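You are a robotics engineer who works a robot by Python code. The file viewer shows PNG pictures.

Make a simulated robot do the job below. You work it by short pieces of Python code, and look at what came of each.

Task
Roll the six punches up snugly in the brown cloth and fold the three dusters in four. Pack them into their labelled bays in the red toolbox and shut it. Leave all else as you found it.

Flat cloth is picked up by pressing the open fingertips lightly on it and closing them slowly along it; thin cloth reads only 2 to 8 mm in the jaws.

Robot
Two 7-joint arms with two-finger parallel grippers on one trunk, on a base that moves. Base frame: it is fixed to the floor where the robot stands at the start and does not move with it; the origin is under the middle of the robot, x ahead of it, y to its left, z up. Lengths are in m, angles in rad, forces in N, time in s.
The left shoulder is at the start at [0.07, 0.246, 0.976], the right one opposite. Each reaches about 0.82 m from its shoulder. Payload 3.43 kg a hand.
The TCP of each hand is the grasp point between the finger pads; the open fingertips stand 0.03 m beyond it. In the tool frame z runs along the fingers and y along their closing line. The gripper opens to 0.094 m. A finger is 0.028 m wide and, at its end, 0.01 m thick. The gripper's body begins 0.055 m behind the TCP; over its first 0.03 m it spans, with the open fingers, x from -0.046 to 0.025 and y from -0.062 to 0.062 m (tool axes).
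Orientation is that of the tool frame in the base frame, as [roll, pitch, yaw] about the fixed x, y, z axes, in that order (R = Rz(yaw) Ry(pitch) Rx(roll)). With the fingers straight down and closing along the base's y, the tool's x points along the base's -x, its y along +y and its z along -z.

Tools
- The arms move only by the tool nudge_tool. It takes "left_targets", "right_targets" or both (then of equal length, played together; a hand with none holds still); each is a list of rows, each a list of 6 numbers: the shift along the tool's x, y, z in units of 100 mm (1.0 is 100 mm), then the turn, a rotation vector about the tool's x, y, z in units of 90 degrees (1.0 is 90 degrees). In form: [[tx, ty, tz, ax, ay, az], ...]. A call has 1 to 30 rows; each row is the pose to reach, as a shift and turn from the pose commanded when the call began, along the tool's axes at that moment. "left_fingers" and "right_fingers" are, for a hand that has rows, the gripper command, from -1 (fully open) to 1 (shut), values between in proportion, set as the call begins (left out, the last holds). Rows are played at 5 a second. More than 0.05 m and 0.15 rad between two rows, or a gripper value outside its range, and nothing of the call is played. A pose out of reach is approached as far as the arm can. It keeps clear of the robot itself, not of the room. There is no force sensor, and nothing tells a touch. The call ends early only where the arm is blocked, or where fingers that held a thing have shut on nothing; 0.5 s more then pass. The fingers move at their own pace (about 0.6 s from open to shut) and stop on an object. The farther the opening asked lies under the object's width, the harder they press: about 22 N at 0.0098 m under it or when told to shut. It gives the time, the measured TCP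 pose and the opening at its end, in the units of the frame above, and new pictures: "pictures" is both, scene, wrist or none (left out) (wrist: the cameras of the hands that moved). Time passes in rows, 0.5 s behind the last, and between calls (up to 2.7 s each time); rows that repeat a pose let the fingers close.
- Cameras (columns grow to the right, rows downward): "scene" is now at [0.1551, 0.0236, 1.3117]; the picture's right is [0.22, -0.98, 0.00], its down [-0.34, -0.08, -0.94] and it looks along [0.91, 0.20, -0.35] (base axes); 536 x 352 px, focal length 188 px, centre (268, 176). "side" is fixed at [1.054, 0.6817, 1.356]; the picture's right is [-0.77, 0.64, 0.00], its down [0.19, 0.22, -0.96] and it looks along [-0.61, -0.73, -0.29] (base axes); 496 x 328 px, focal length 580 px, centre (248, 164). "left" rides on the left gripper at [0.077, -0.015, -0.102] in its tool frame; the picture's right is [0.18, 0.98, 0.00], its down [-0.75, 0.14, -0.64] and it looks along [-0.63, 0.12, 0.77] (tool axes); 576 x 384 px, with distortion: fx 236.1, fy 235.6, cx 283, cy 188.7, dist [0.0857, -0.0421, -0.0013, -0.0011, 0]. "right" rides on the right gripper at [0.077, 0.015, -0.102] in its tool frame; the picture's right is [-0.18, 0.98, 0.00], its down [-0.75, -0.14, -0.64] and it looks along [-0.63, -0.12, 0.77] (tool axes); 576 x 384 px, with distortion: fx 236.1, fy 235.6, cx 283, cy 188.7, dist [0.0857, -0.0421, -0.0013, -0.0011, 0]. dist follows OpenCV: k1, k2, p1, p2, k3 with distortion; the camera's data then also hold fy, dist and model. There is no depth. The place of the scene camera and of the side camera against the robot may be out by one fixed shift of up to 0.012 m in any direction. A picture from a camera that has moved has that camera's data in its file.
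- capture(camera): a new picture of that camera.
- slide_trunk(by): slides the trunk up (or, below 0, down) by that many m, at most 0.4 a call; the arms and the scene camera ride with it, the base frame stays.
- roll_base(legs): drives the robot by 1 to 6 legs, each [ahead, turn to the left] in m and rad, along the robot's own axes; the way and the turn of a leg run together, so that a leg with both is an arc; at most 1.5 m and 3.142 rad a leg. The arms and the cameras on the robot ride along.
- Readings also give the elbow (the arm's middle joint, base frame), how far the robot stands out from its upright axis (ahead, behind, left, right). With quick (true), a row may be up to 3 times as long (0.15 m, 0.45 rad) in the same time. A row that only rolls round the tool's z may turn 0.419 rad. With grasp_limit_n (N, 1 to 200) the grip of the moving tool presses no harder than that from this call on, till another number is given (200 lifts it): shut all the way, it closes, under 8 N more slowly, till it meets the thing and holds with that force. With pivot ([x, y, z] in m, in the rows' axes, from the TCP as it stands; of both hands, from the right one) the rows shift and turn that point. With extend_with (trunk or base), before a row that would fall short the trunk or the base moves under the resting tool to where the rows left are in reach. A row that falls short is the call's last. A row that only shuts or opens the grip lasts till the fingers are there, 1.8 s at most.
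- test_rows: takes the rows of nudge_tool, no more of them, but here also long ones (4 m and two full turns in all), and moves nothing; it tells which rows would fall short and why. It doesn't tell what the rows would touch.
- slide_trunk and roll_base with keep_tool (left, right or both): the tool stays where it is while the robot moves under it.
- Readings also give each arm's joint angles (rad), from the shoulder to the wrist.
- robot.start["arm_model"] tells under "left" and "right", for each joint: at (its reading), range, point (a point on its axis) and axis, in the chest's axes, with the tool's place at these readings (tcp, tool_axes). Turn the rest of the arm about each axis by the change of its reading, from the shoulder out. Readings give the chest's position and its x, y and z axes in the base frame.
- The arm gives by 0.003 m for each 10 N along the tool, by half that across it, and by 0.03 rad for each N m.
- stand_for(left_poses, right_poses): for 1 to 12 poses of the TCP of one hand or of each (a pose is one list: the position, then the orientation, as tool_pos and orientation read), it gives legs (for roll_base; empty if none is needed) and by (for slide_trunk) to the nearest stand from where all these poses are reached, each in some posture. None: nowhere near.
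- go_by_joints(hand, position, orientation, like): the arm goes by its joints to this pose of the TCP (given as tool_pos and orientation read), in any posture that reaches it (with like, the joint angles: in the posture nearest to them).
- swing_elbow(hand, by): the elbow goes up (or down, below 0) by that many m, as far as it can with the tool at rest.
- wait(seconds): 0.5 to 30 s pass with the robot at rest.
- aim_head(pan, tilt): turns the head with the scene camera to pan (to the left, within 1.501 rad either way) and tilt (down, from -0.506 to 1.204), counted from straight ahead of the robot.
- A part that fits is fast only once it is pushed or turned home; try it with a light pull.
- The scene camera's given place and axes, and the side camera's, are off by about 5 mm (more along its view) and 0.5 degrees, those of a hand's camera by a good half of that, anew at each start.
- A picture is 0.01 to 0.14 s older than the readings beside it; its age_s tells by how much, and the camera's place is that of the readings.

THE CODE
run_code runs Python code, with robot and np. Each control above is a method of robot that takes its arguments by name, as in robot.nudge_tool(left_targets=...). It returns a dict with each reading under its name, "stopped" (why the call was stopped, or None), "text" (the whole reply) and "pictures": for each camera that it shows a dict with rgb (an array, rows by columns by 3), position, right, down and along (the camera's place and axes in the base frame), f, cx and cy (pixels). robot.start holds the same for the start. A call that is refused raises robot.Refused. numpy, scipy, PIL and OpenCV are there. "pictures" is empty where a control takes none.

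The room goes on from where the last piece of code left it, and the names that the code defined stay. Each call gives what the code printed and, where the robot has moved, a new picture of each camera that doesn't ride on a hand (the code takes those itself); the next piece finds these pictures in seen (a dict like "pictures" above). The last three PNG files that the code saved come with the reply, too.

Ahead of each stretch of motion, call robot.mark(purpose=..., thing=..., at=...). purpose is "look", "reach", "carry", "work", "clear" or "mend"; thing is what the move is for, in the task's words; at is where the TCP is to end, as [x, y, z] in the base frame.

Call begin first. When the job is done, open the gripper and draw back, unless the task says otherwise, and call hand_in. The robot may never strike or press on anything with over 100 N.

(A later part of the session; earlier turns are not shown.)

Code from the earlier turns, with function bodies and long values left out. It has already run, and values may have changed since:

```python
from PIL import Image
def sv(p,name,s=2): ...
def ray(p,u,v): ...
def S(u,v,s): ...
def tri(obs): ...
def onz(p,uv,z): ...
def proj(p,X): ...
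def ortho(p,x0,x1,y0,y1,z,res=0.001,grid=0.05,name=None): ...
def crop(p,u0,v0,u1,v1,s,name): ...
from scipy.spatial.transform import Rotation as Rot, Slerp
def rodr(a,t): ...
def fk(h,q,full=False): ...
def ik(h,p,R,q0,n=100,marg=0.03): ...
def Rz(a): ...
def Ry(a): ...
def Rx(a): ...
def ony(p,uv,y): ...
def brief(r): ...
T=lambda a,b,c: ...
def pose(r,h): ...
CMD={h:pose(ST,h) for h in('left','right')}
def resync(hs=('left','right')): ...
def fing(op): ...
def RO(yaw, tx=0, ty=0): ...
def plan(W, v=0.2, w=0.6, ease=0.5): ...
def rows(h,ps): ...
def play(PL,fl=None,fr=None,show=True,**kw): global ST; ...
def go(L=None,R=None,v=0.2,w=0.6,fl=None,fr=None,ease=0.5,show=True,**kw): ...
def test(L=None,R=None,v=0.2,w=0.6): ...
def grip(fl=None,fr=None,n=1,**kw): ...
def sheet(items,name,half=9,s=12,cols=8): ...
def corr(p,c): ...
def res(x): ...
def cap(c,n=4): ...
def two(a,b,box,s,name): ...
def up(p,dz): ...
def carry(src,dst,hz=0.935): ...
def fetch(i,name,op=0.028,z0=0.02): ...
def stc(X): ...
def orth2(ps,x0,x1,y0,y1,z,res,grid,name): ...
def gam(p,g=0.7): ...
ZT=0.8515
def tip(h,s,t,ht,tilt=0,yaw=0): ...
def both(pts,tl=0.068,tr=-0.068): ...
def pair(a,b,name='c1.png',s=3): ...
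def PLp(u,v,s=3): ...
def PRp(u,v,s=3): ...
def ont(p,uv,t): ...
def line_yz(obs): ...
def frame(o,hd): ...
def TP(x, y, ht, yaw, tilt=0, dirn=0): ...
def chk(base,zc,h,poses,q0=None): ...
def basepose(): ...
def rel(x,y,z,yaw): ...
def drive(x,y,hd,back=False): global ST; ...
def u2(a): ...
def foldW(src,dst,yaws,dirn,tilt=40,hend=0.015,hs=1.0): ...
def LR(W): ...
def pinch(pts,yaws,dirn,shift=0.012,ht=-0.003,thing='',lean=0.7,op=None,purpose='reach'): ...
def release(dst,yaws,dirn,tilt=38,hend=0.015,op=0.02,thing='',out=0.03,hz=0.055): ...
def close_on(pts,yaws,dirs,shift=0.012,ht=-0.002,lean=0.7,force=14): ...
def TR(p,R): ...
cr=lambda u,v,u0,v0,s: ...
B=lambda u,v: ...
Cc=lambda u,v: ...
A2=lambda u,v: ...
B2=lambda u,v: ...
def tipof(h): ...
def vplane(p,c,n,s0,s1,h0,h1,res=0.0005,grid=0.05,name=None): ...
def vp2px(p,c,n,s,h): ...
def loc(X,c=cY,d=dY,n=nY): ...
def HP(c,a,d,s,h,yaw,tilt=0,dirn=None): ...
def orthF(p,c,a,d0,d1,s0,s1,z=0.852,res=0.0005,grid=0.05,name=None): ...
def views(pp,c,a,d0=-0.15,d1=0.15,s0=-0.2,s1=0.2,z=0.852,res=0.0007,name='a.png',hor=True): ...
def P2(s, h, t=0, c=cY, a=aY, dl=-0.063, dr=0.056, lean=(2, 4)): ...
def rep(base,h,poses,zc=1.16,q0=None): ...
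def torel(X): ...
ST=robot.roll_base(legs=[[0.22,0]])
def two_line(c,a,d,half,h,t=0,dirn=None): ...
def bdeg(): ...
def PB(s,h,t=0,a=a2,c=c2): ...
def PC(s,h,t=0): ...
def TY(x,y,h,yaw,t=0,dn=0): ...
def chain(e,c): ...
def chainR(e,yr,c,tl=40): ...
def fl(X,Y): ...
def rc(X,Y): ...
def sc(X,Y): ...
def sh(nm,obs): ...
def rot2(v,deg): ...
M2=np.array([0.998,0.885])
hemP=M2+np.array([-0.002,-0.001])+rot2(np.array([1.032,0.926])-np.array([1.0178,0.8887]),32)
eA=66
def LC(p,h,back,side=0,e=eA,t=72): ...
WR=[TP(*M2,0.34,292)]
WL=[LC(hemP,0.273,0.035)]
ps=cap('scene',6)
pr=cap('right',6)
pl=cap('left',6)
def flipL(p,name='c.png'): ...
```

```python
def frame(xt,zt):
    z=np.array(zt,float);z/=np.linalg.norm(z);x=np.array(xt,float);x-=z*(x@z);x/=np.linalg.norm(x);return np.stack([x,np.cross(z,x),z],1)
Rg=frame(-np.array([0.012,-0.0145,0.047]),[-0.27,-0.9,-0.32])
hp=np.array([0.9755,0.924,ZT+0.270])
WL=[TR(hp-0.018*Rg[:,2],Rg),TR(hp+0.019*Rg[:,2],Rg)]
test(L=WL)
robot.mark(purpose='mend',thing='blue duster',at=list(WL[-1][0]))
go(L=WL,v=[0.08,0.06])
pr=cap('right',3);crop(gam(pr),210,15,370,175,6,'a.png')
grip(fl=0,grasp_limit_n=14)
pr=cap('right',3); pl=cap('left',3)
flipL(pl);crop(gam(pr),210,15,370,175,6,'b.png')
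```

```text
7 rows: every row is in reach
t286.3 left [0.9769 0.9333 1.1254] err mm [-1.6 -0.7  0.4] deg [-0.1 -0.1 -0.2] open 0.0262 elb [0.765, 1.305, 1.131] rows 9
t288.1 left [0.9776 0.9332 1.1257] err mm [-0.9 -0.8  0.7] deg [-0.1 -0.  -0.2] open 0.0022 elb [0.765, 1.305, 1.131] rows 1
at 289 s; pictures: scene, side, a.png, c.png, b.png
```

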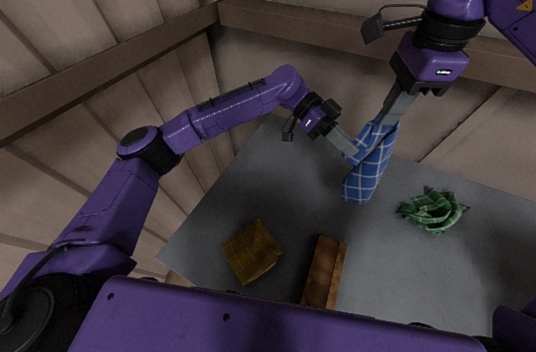

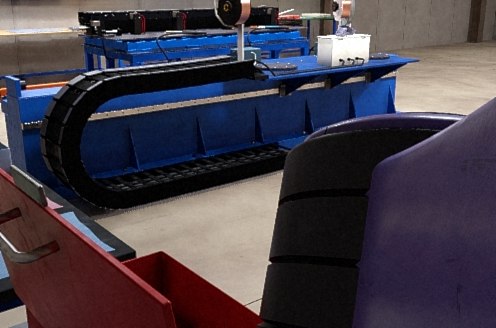

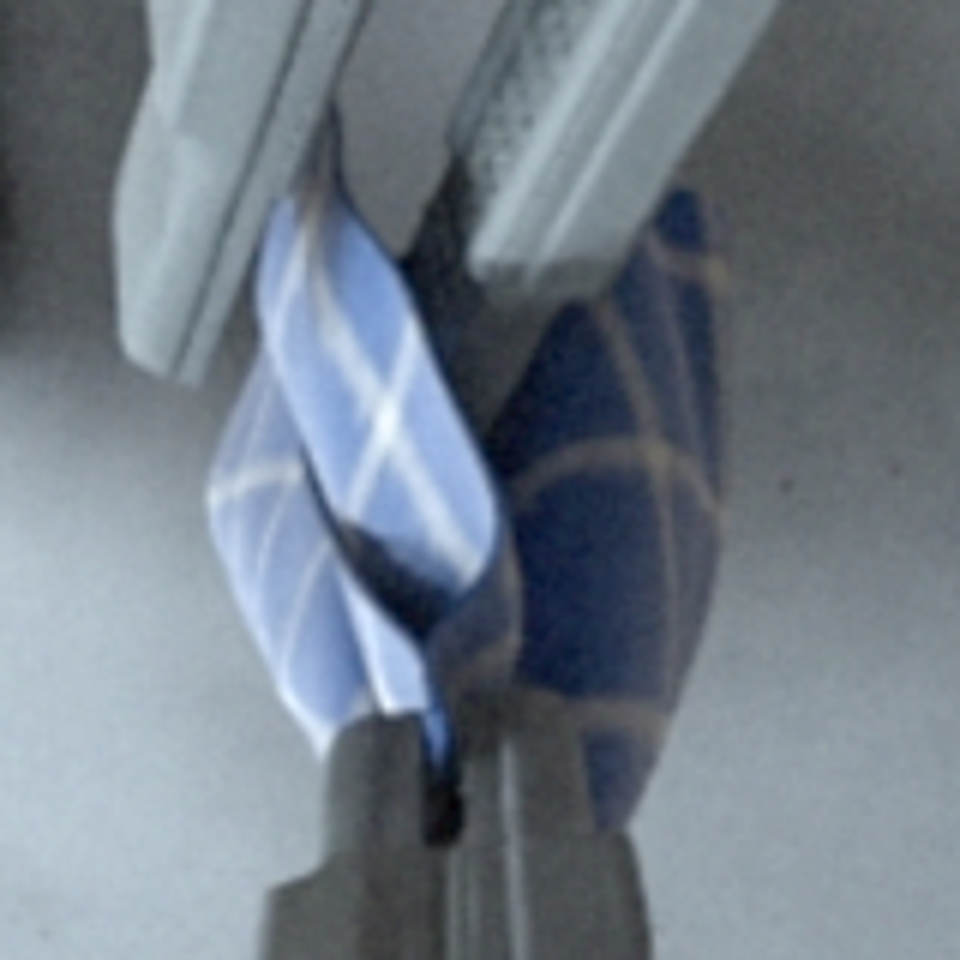

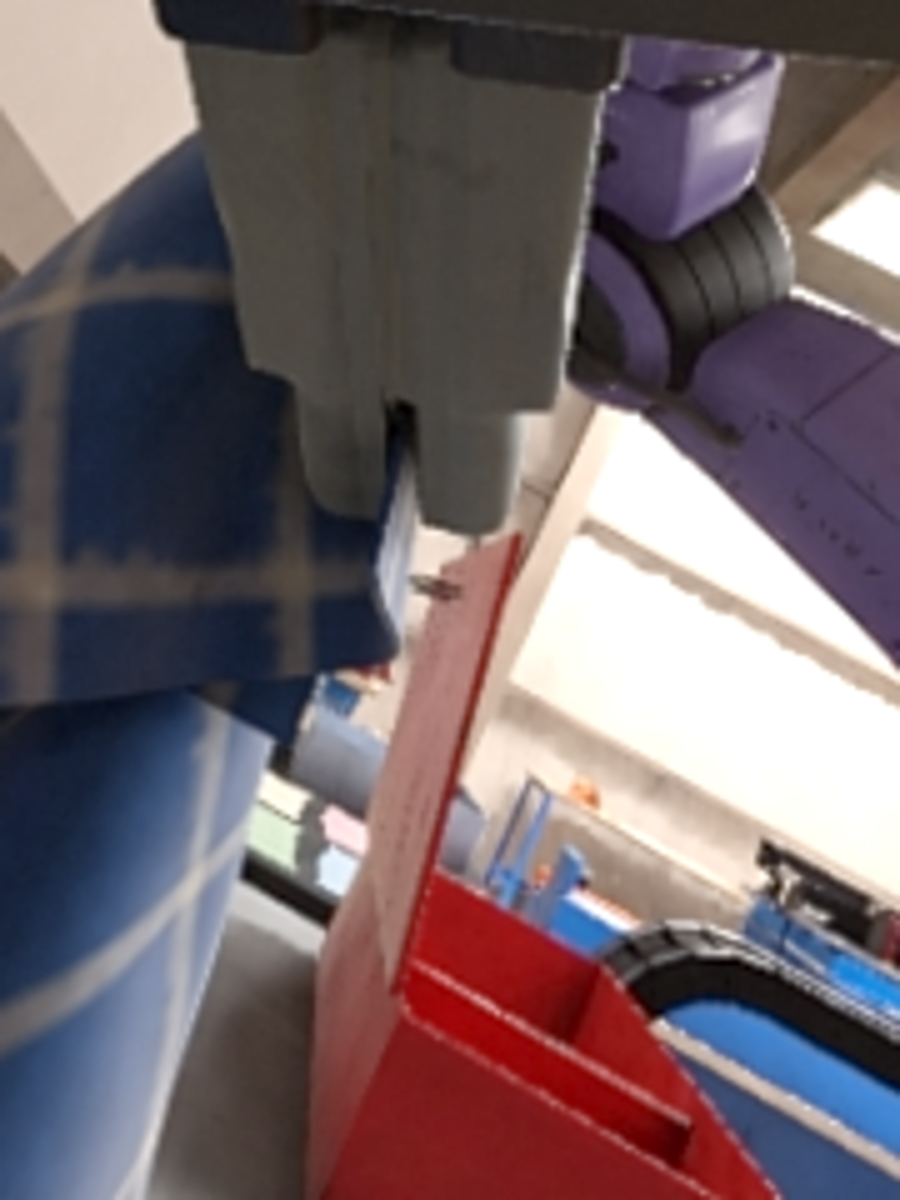

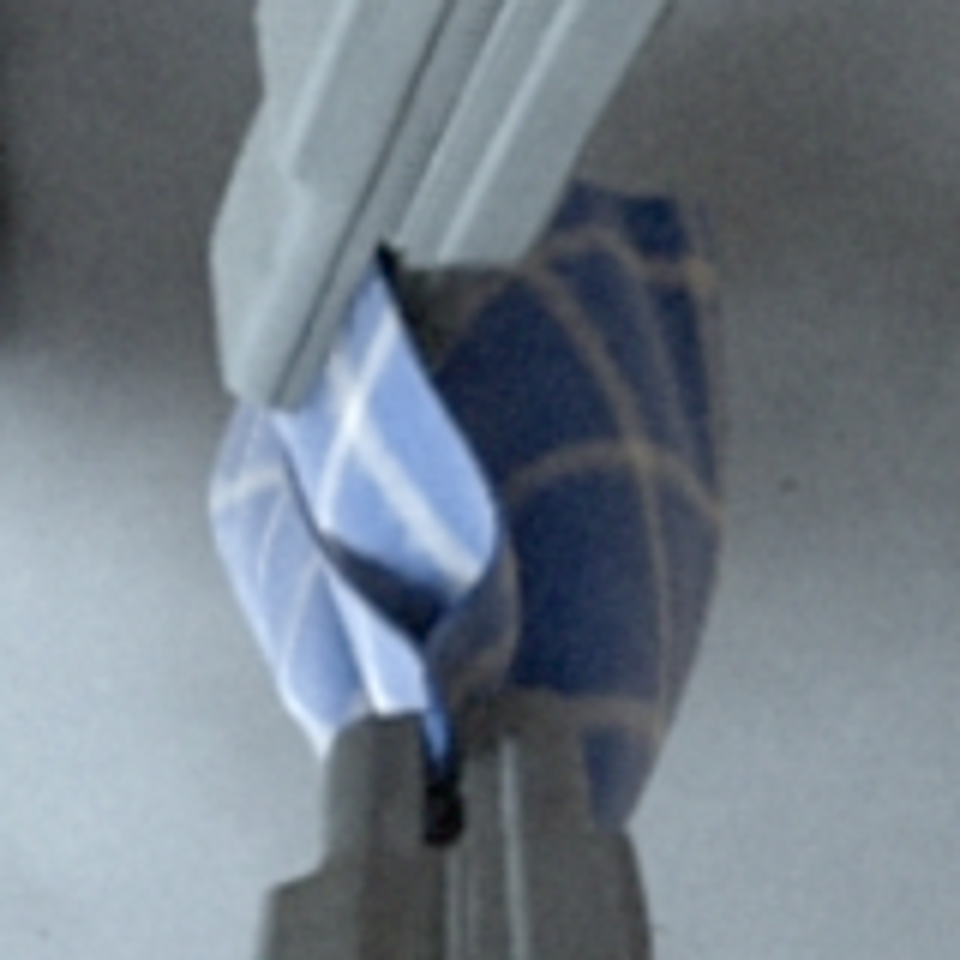

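```python
Ap=np.array([1.0,1.03]);eB=110
WL=[TP(0.975,0.925,0.268,-105,66,75),TP(0.985,0.975,0.31,-95,45,85),TP(0.995,1.015,0.37,-80,20,100),TP(*Ap,0.415,-70)]
pB=Ap+0.12*u2(eB+180)
WR=[TP(1.005,0.865,0.365,280),TP(1.03,0.84,0.35,225,5,-70),TP(1.04,0.86,0.29,165,35,-70),TP(*pB,0.21,eB,78,eB+180)]
test(L=WL,R=WR,w=0.72);rep(bdeg(),'left',WL)
w,o=chk(bdeg(),1.16,'right',WR+[TP(*Ap,0.2,eB,78,eB+180)]);print([el.round(2) for e,d,el in o])
```

```text
29 rows: right hand would fall short: row 28, 29 (row 28: joint 3, 7 at its end (1 is at the shoulder); short by 0.004 m and 2.67 rad; another posture of the arm reaches the last pose; with extend_with the robot looks for a place from which the rows are in reach)
left worst 0.0001 ['0.000/0.52', '0.000/0.51', '0.000/0.55', '0.000/0.60'] elb y max 1.33 min 1.18
[array([0.89, 0.58, 1.29]), array([0.88, 0.56, 1.29]), array([0.86, 0.5 , 1.24]), array([0.87, 0.5 , 1.17]), array([0.91, 0.55, 1.18])]
at 289 s; pictures: scene, side
```

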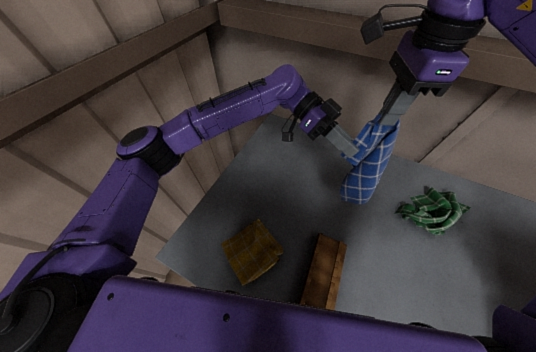

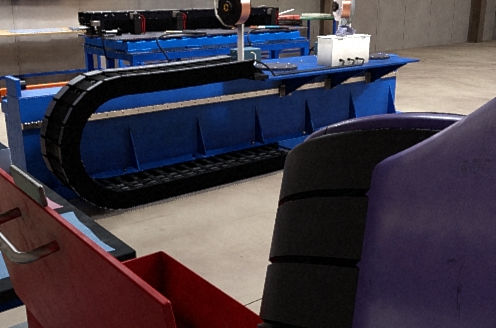

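```python
def rows(h,ps):
    p0,R0=CMD[h];out=[];prev=np.zeros(3)
    for p,R in ps:
        rv=Rot.from_matrix(R0.T@R).as_rotvec();n=np.linalg.norm(rv)
        if n>1e-6:
            alt=rv*(1-2*np.pi/n)
            if np.linalg.norm(alt-prev)<np.linalg.norm(rv-prev):rv=alt
        prev=rv;out.append([float(x) for x in np.r_[R0.T@(p-p0)*10,rv/(np.pi/2)]])
    return out
def elb(h,W,v=0.2,w=0.6):
    PL=plan({h:W},v,w)[h];_,o=chk(bdeg(),ST['chest position'][2],h,PL[::2]+[PL[-1]]);return np.array([el for e,d,el in o])
Ap=np.array([1.015,1.065])
WL=[TP(0.975,0.93,0.268,-105,66,75),TP(0.99,1.0,0.315,-95,42,85),TP(1.005,1.045,0.37,-80,18,100),TP(*Ap,0.41,-70)]
pB=Ap+0.085*u2(eB+180)
WR=[TP(1.02,0.875,0.365,280),TP(1.07,0.885,0.35,225,5,-70),TP(1.075,0.935,0.29,165,35,-70),TP(*pB,0.21,eB,78,eB+180)]
test(L=WL,R=WR,w=0.72);print(elb('right',WR).round(2));rep(bdeg(),'left',WL)
```

```text
29 rows: every row is in reach
[[0.91 0.6  1.27]
 [0.9  0.6  1.29]
 [0.9  0.6  1.29]
 [0.9  0.61 1.29]
 [0.9  0.61 1.3 ]
 [0.9  0.61 1.3 ]
 [0.9  0.61 1.3 ]
 [0.9  0.6  1.29]
 [0.9  0.59 1.28]
 [0.9  0.58 1.27]
 [0.9  0.57 1.25]
 [0.91 0.56 1.24]
 [0.91 0.56 1.23]
 [0.91 0.55 1.21]
 [0.9  0.54 1.19]
 [0.9  0.54 1.17]
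 [0.9  0.53 1.16]
 [0.9  0.53 1.16]]
left worst 0.0000 ['0.000/0.52', '0.000/0.52', '0.000/0.56', '0.000/0.61'] elb y max 1.33 min 1.19
at 289 s; pictures: scene, side
```

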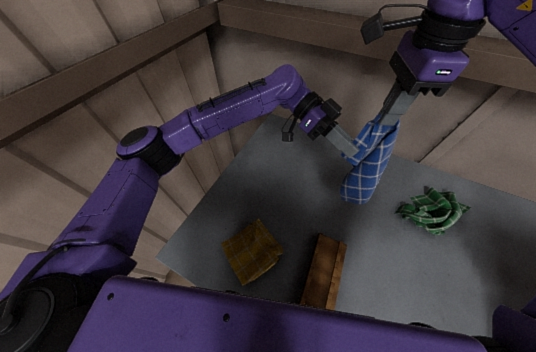

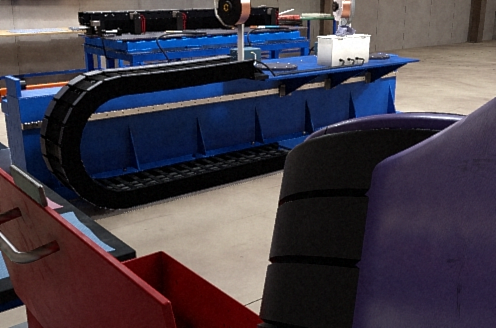

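```python
robot.mark(purpose='mend',thing='blue duster',at=list(WR[-1][0]))
go(L=WL,R=WR,w=0.72,fr=0.034)
ps=cap('scene',6);pr=cap('right',6); pl=cap('left',6)
def flipR(p,name='b.png'):Image.fromarray(gam(p)['rgb'][0:240,190:370][::-1,::-1]).resize((900,1200),Image.BICUBIC).save(name)
flipR(pr);crop(gam(pl),210,15,370,175,7,'c.png');crop(gam(ps),230,50,360,210,6,'a.png')
```

```text
t294.9 left [1.0134 1.0646 1.2928] err mm [-1.6 -0.4  1.3] deg [ 0.2 -0.   0.2] open 0.0022 elb [0.735, 1.192, 1.345] rows 29
t294.9 right [1.0525 0.9572 1.0688] err mm [-1.6 -0.4  1.1] deg [ 0.3 -0.2 -0.3] open 0.0336 elb [0.897, 0.535, 1.172] rows 29
at 296 s; pictures: scene, side, b.png, c.png, a.png
```

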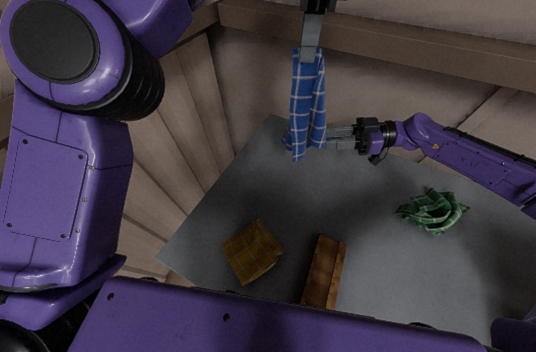

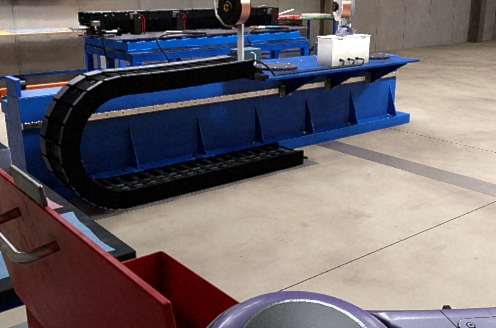

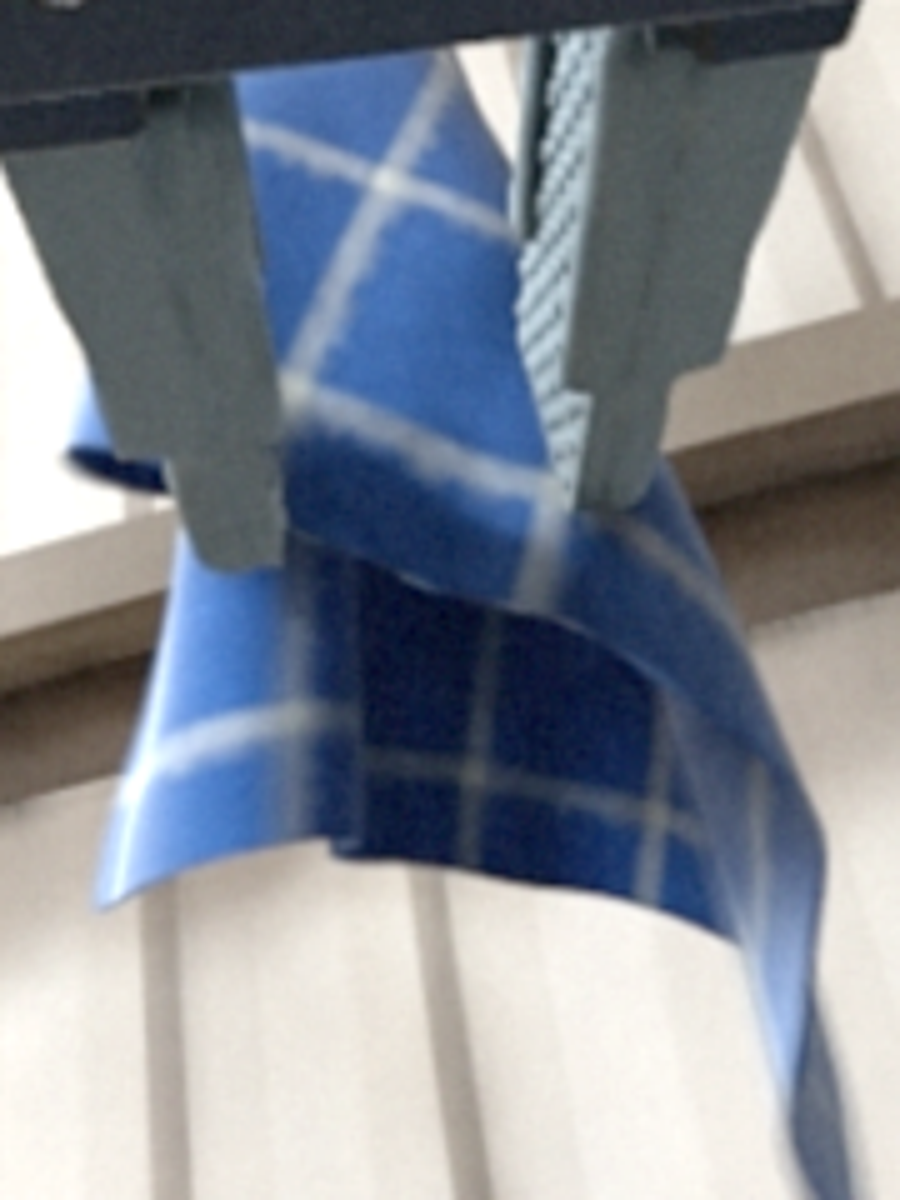

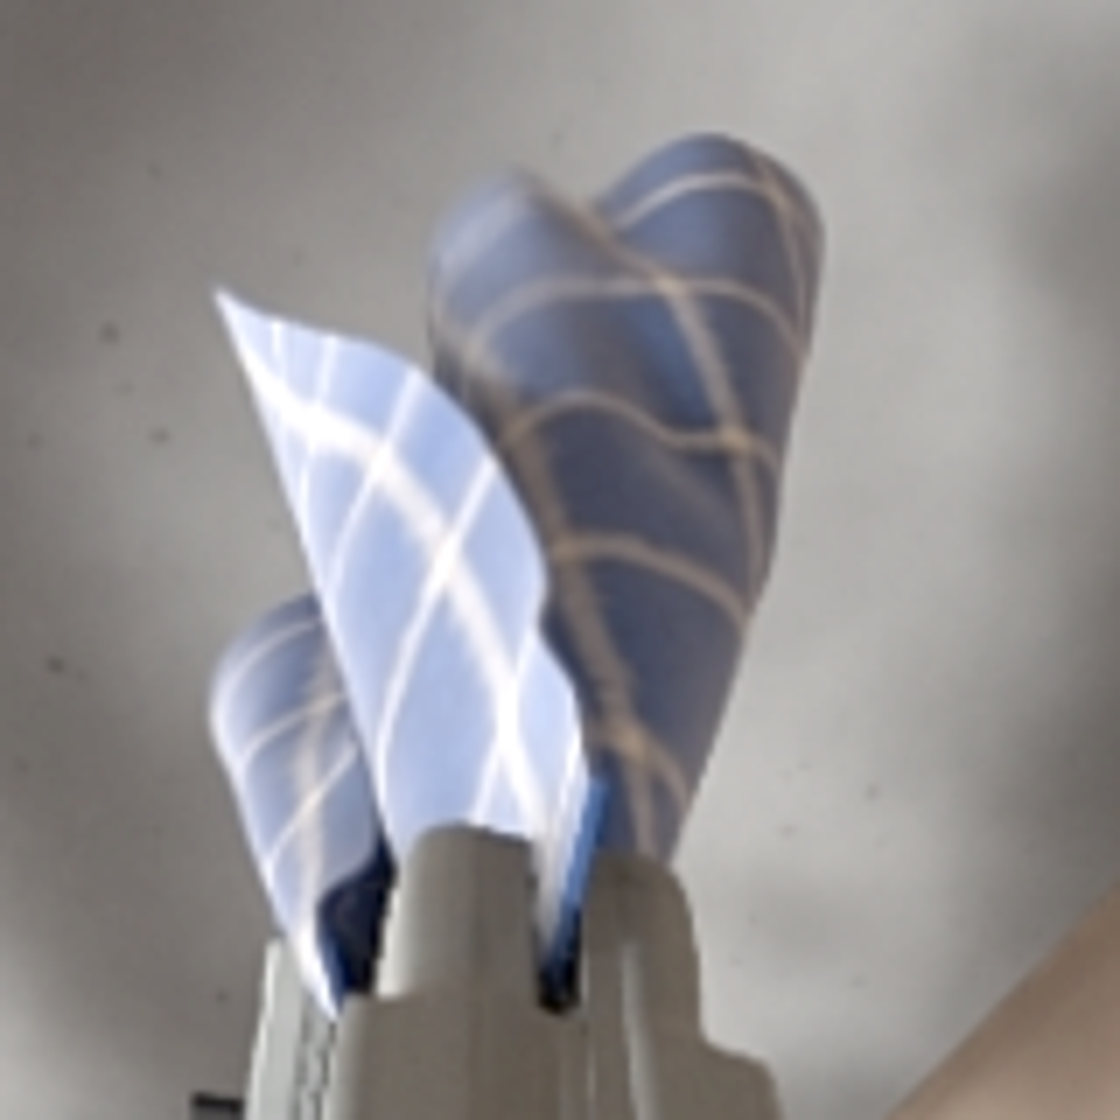

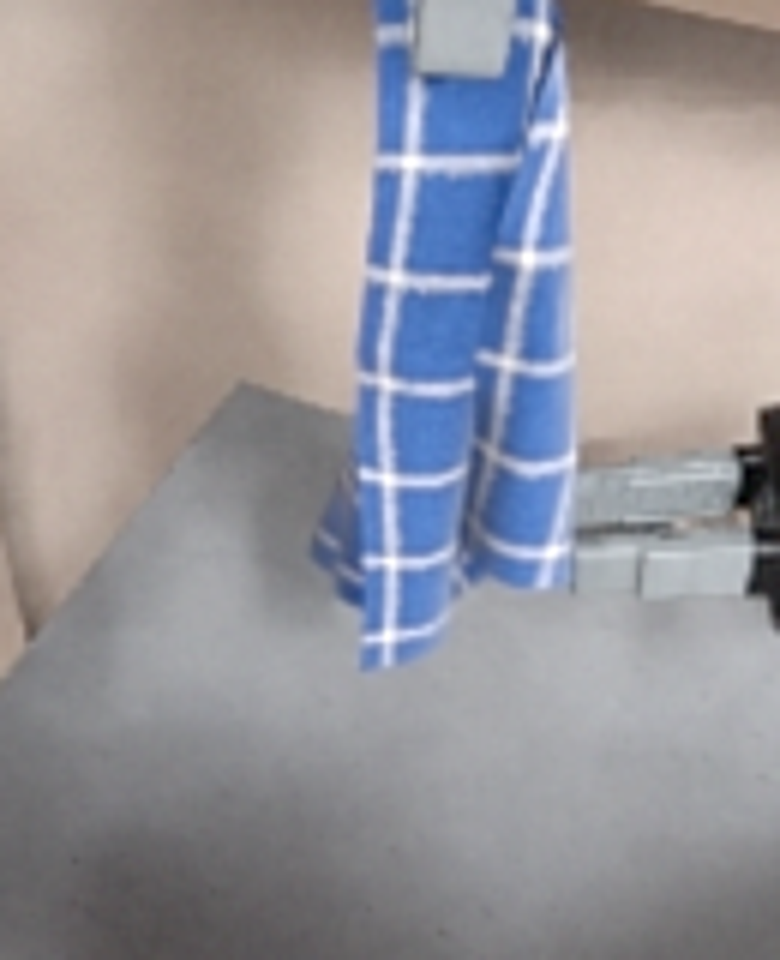

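```python
Ap=np.array([1.0,1.115]);eB=88
WL=[TP(*Ap,0.41,eB-180,50,eB-180)]
WR=[TP(1.02,1.0,0.2,97,78,97+180)]
test(L=WL,R=WR,w=0.5);print(elb('right',WR).round(2)[-1],elb('left',WL).round(2)[-1]);rep(bdeg(),'left',WL)
```

```text
12 rows: every row is in reach
[0.88 0.51 1.17] [0.72 1.13 1.36]
left worst 0.0002 ['0.000/0.58'] elb y max 1.13 min 1.13
at 297 s; pictures: scene, side
```

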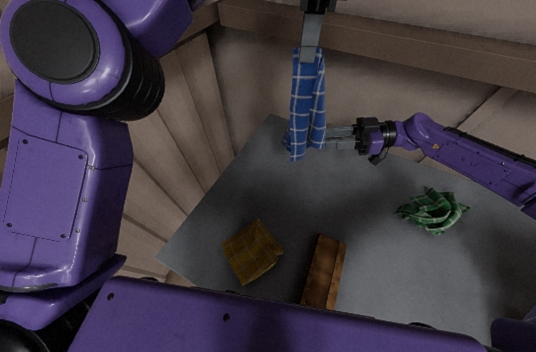

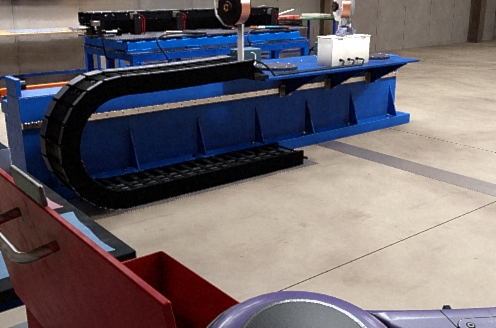

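```python
Ap=np.array([1.01,1.10])
WL=[TP(*Ap,0.41,-86,52,-86)]
test(L=WL,w=0.5)
robot.mark(purpose='mend',thing='blue duster',at=list(WL[-1][0]))
go(L=WL,w=0.55)
ps=cap('scene',6);pr=cap('right',6); pl=cap('left',6)
flipR(pr);Image.fromarray(gam(pl)['rgb']).save('c.png');crop(gam(ps),220,40,350,200,6,'a.png')
```

```text
12 rows: left hand would fall short: row 5, 6, 7, 8, 9, 10, 11, 12 (row 5: the arm would meet the robot's body; short by 0.001 m and 0.052 rad; no clear posture reaches the last pose from here; it does with the tool turned by [0.017, -0.157, -0.209] rad about the base axes; with extend_with the robot looks for a place from which the rows are in reach)
t298.6 left [1.0121 1.0681 1.2889] err mm [ 0.5 -8.3  8.9] deg [-33.7  -7.2  10. ] open 0.0022 elb [0.736, 1.131, 1.34] rows 12
at 300 s; pictures: scene, side, b.png, c.png, a.png
```

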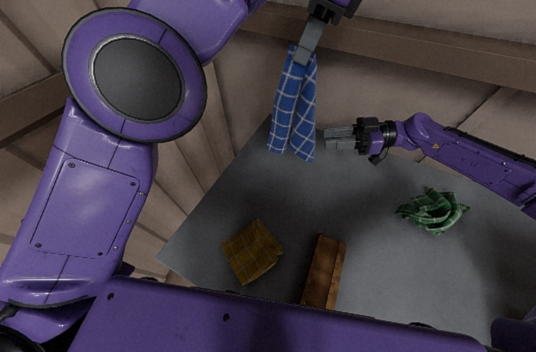

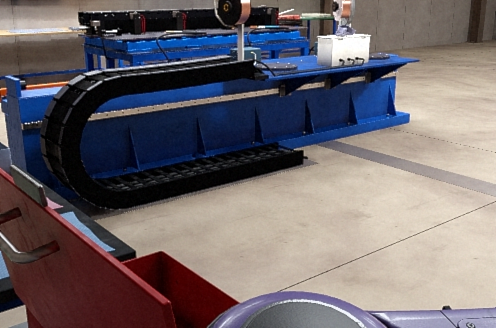

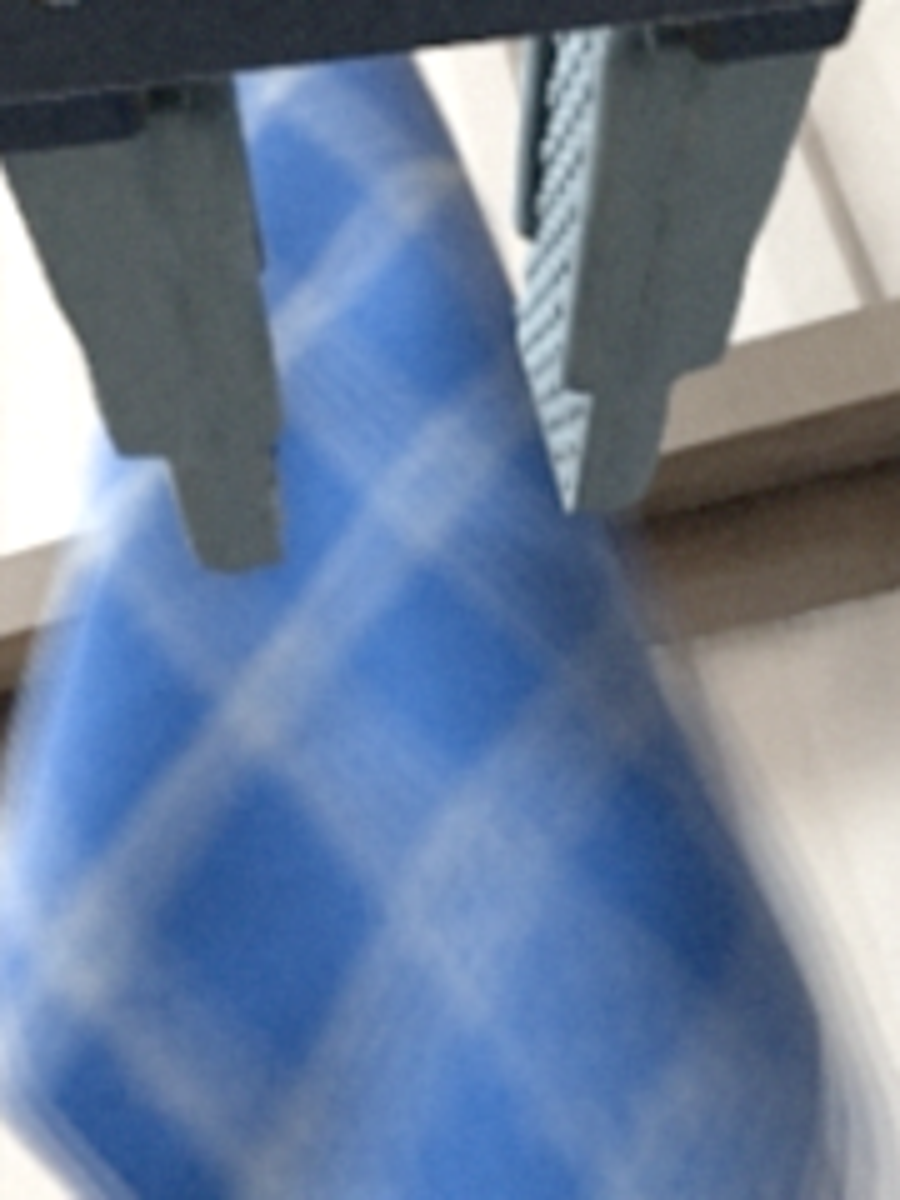

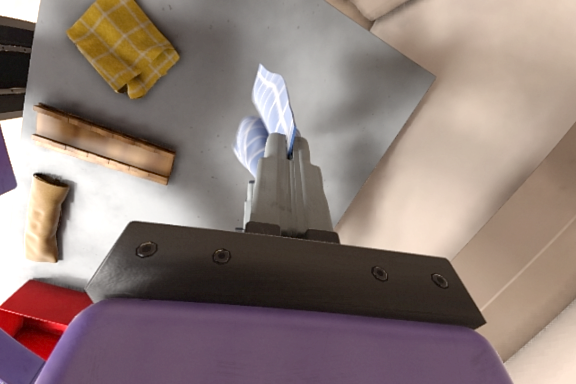

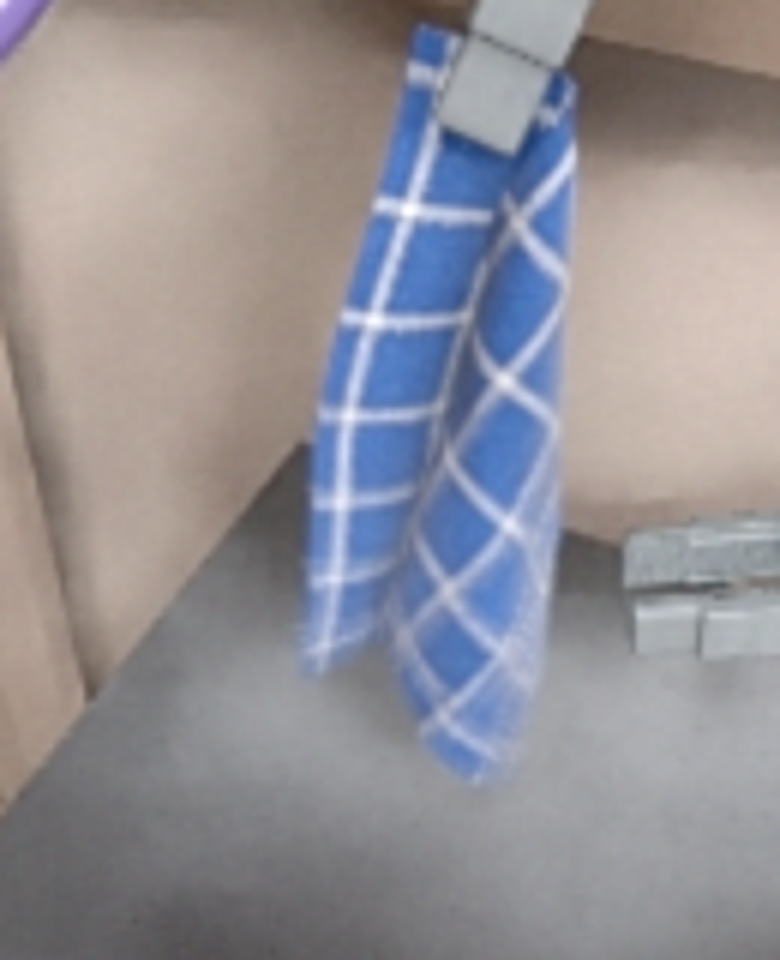

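```python
resync(['left'])
def ok(L=None,R=None,v=0.2,w=0.6):
    W={h:x for h,x in(('left',L),('right',R)) if x};PL=plan(W,v,w);N=len(next(iter(PL.values())))
    idx=np.unique(np.linspace(0,N-1,min(N,30)).round().astype(int))
    r=robot.test_rows(**{h+'_targets':rows(h,[PL[h][i] for i in idx]) for h in PL})
    if 'every row is in reach' not in r['text']:raise RuntimeError(r['text'])
for k in range(3):ps=cap('scene',6)
pr=cap('right',4); pl=cap('left',4)
Image.fromarray(gam(pr)['rgb'][::-1,::-1]).resize((1152,768),Image.BICUBIC).save('b.png');crop(gam(pl),200,40,370,200,6,'c.png');crop(gam(ps),220,40,350,200,6,'a.png')
```

```text
at 304 s; pictures: b.png, c.png, a.png
```

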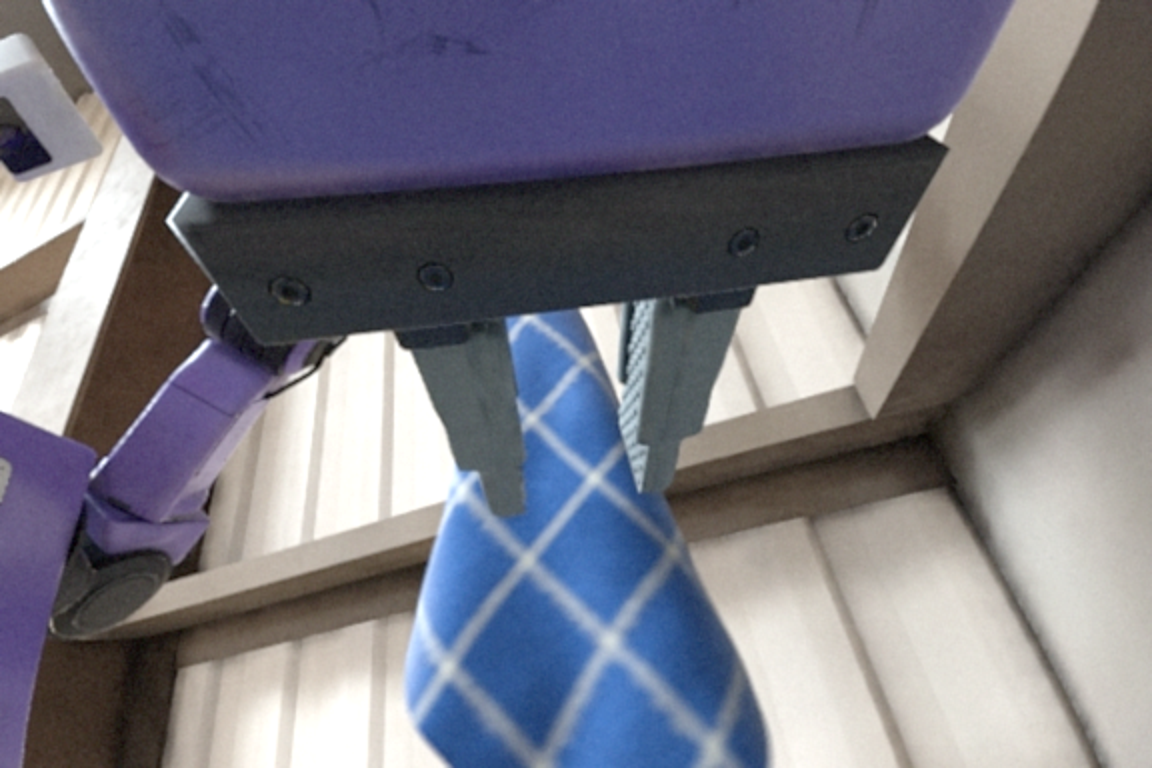

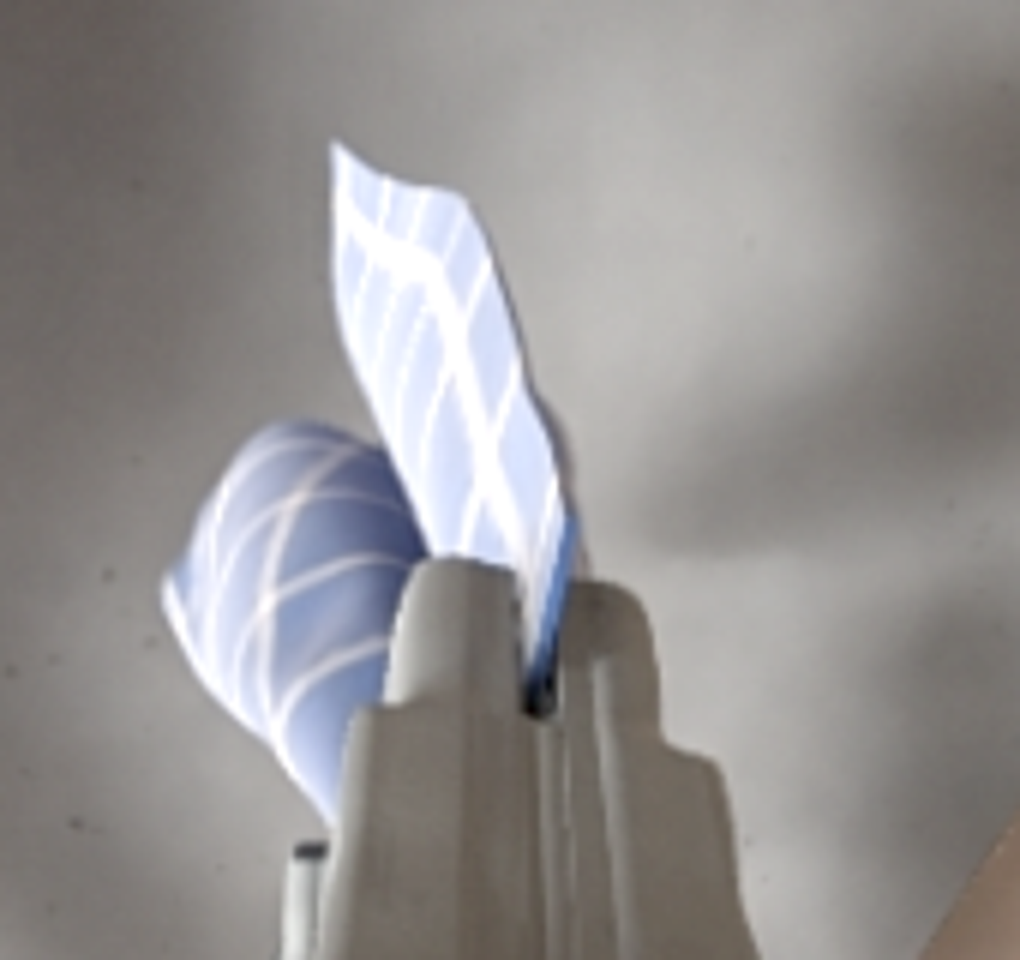

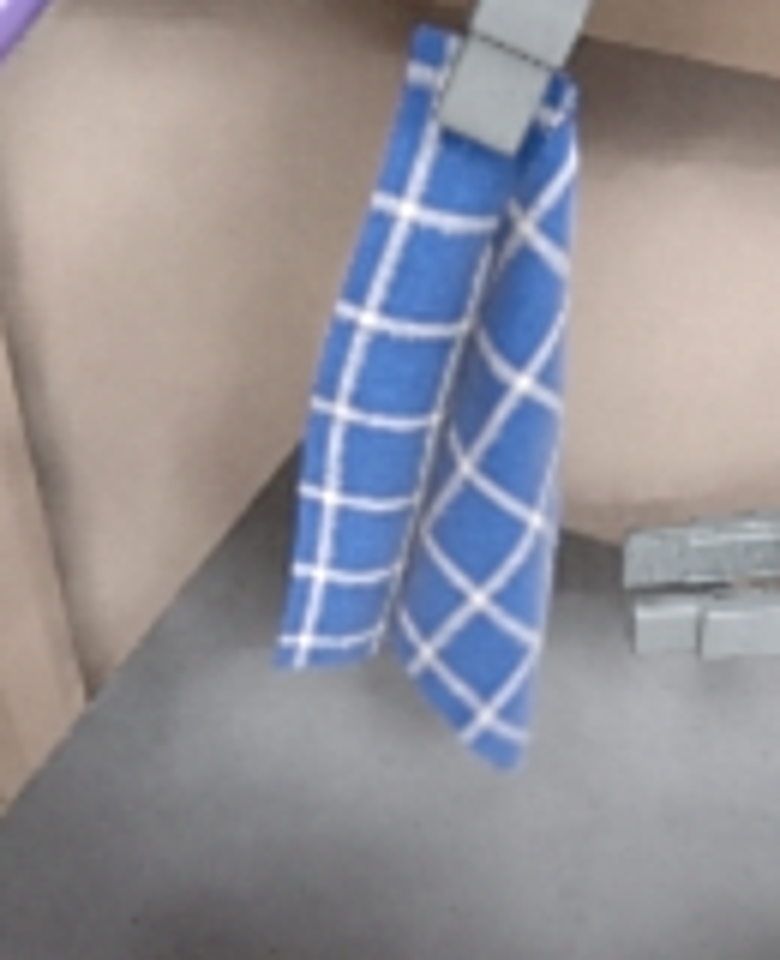

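```python
tl=tipof('left');RL0=CMD['left'][1];print(tl,RL0[:,2],RL0[:,0])
def turnL(deg,tip):return TR(tip,Rot.from_rotvec([0,0,np.radians(deg)]).as_matrix()@RL0)
WL=[turnL(-60,tl+[0,0.002,-0.004]),turnL(-120,tl+[0,0.004,-0.008])]
ok(L=WL,w=0.7)
robot.mark(purpose='mend',thing='blue duster',at=list(WL[-1][0]))
go(L=WL,w=0.7)
for k in range(3):ps=cap('scene',6)
pr=cap('right',4); pl=cap('left',4)
Image.fromarray(gam(pr)['rgb'][::-1,::-1]).resize((1152,768),Image.BICUBIC).save('b.png');crop(gam(pl),200,40,370,200,6,'c.png');crop(gam(ps),220,40,350,200,6,'a.png')
```

```text
[1.01056345 1.07707483 1.26031519] [-0.05121829  0.29916084 -0.9528271 ] [-0.25169026  0.91941667  0.30220027]
t308.6 left [1.0017 1.085  1.2811] err mm [-0.3  0.8  0.2] deg [-0.1 -0.4 -0. ] open 0.0022 elb [0.748, 1.296, 1.27] rows 18
at 310 s; pictures: scene, side, b.png, c.png, a.png
```

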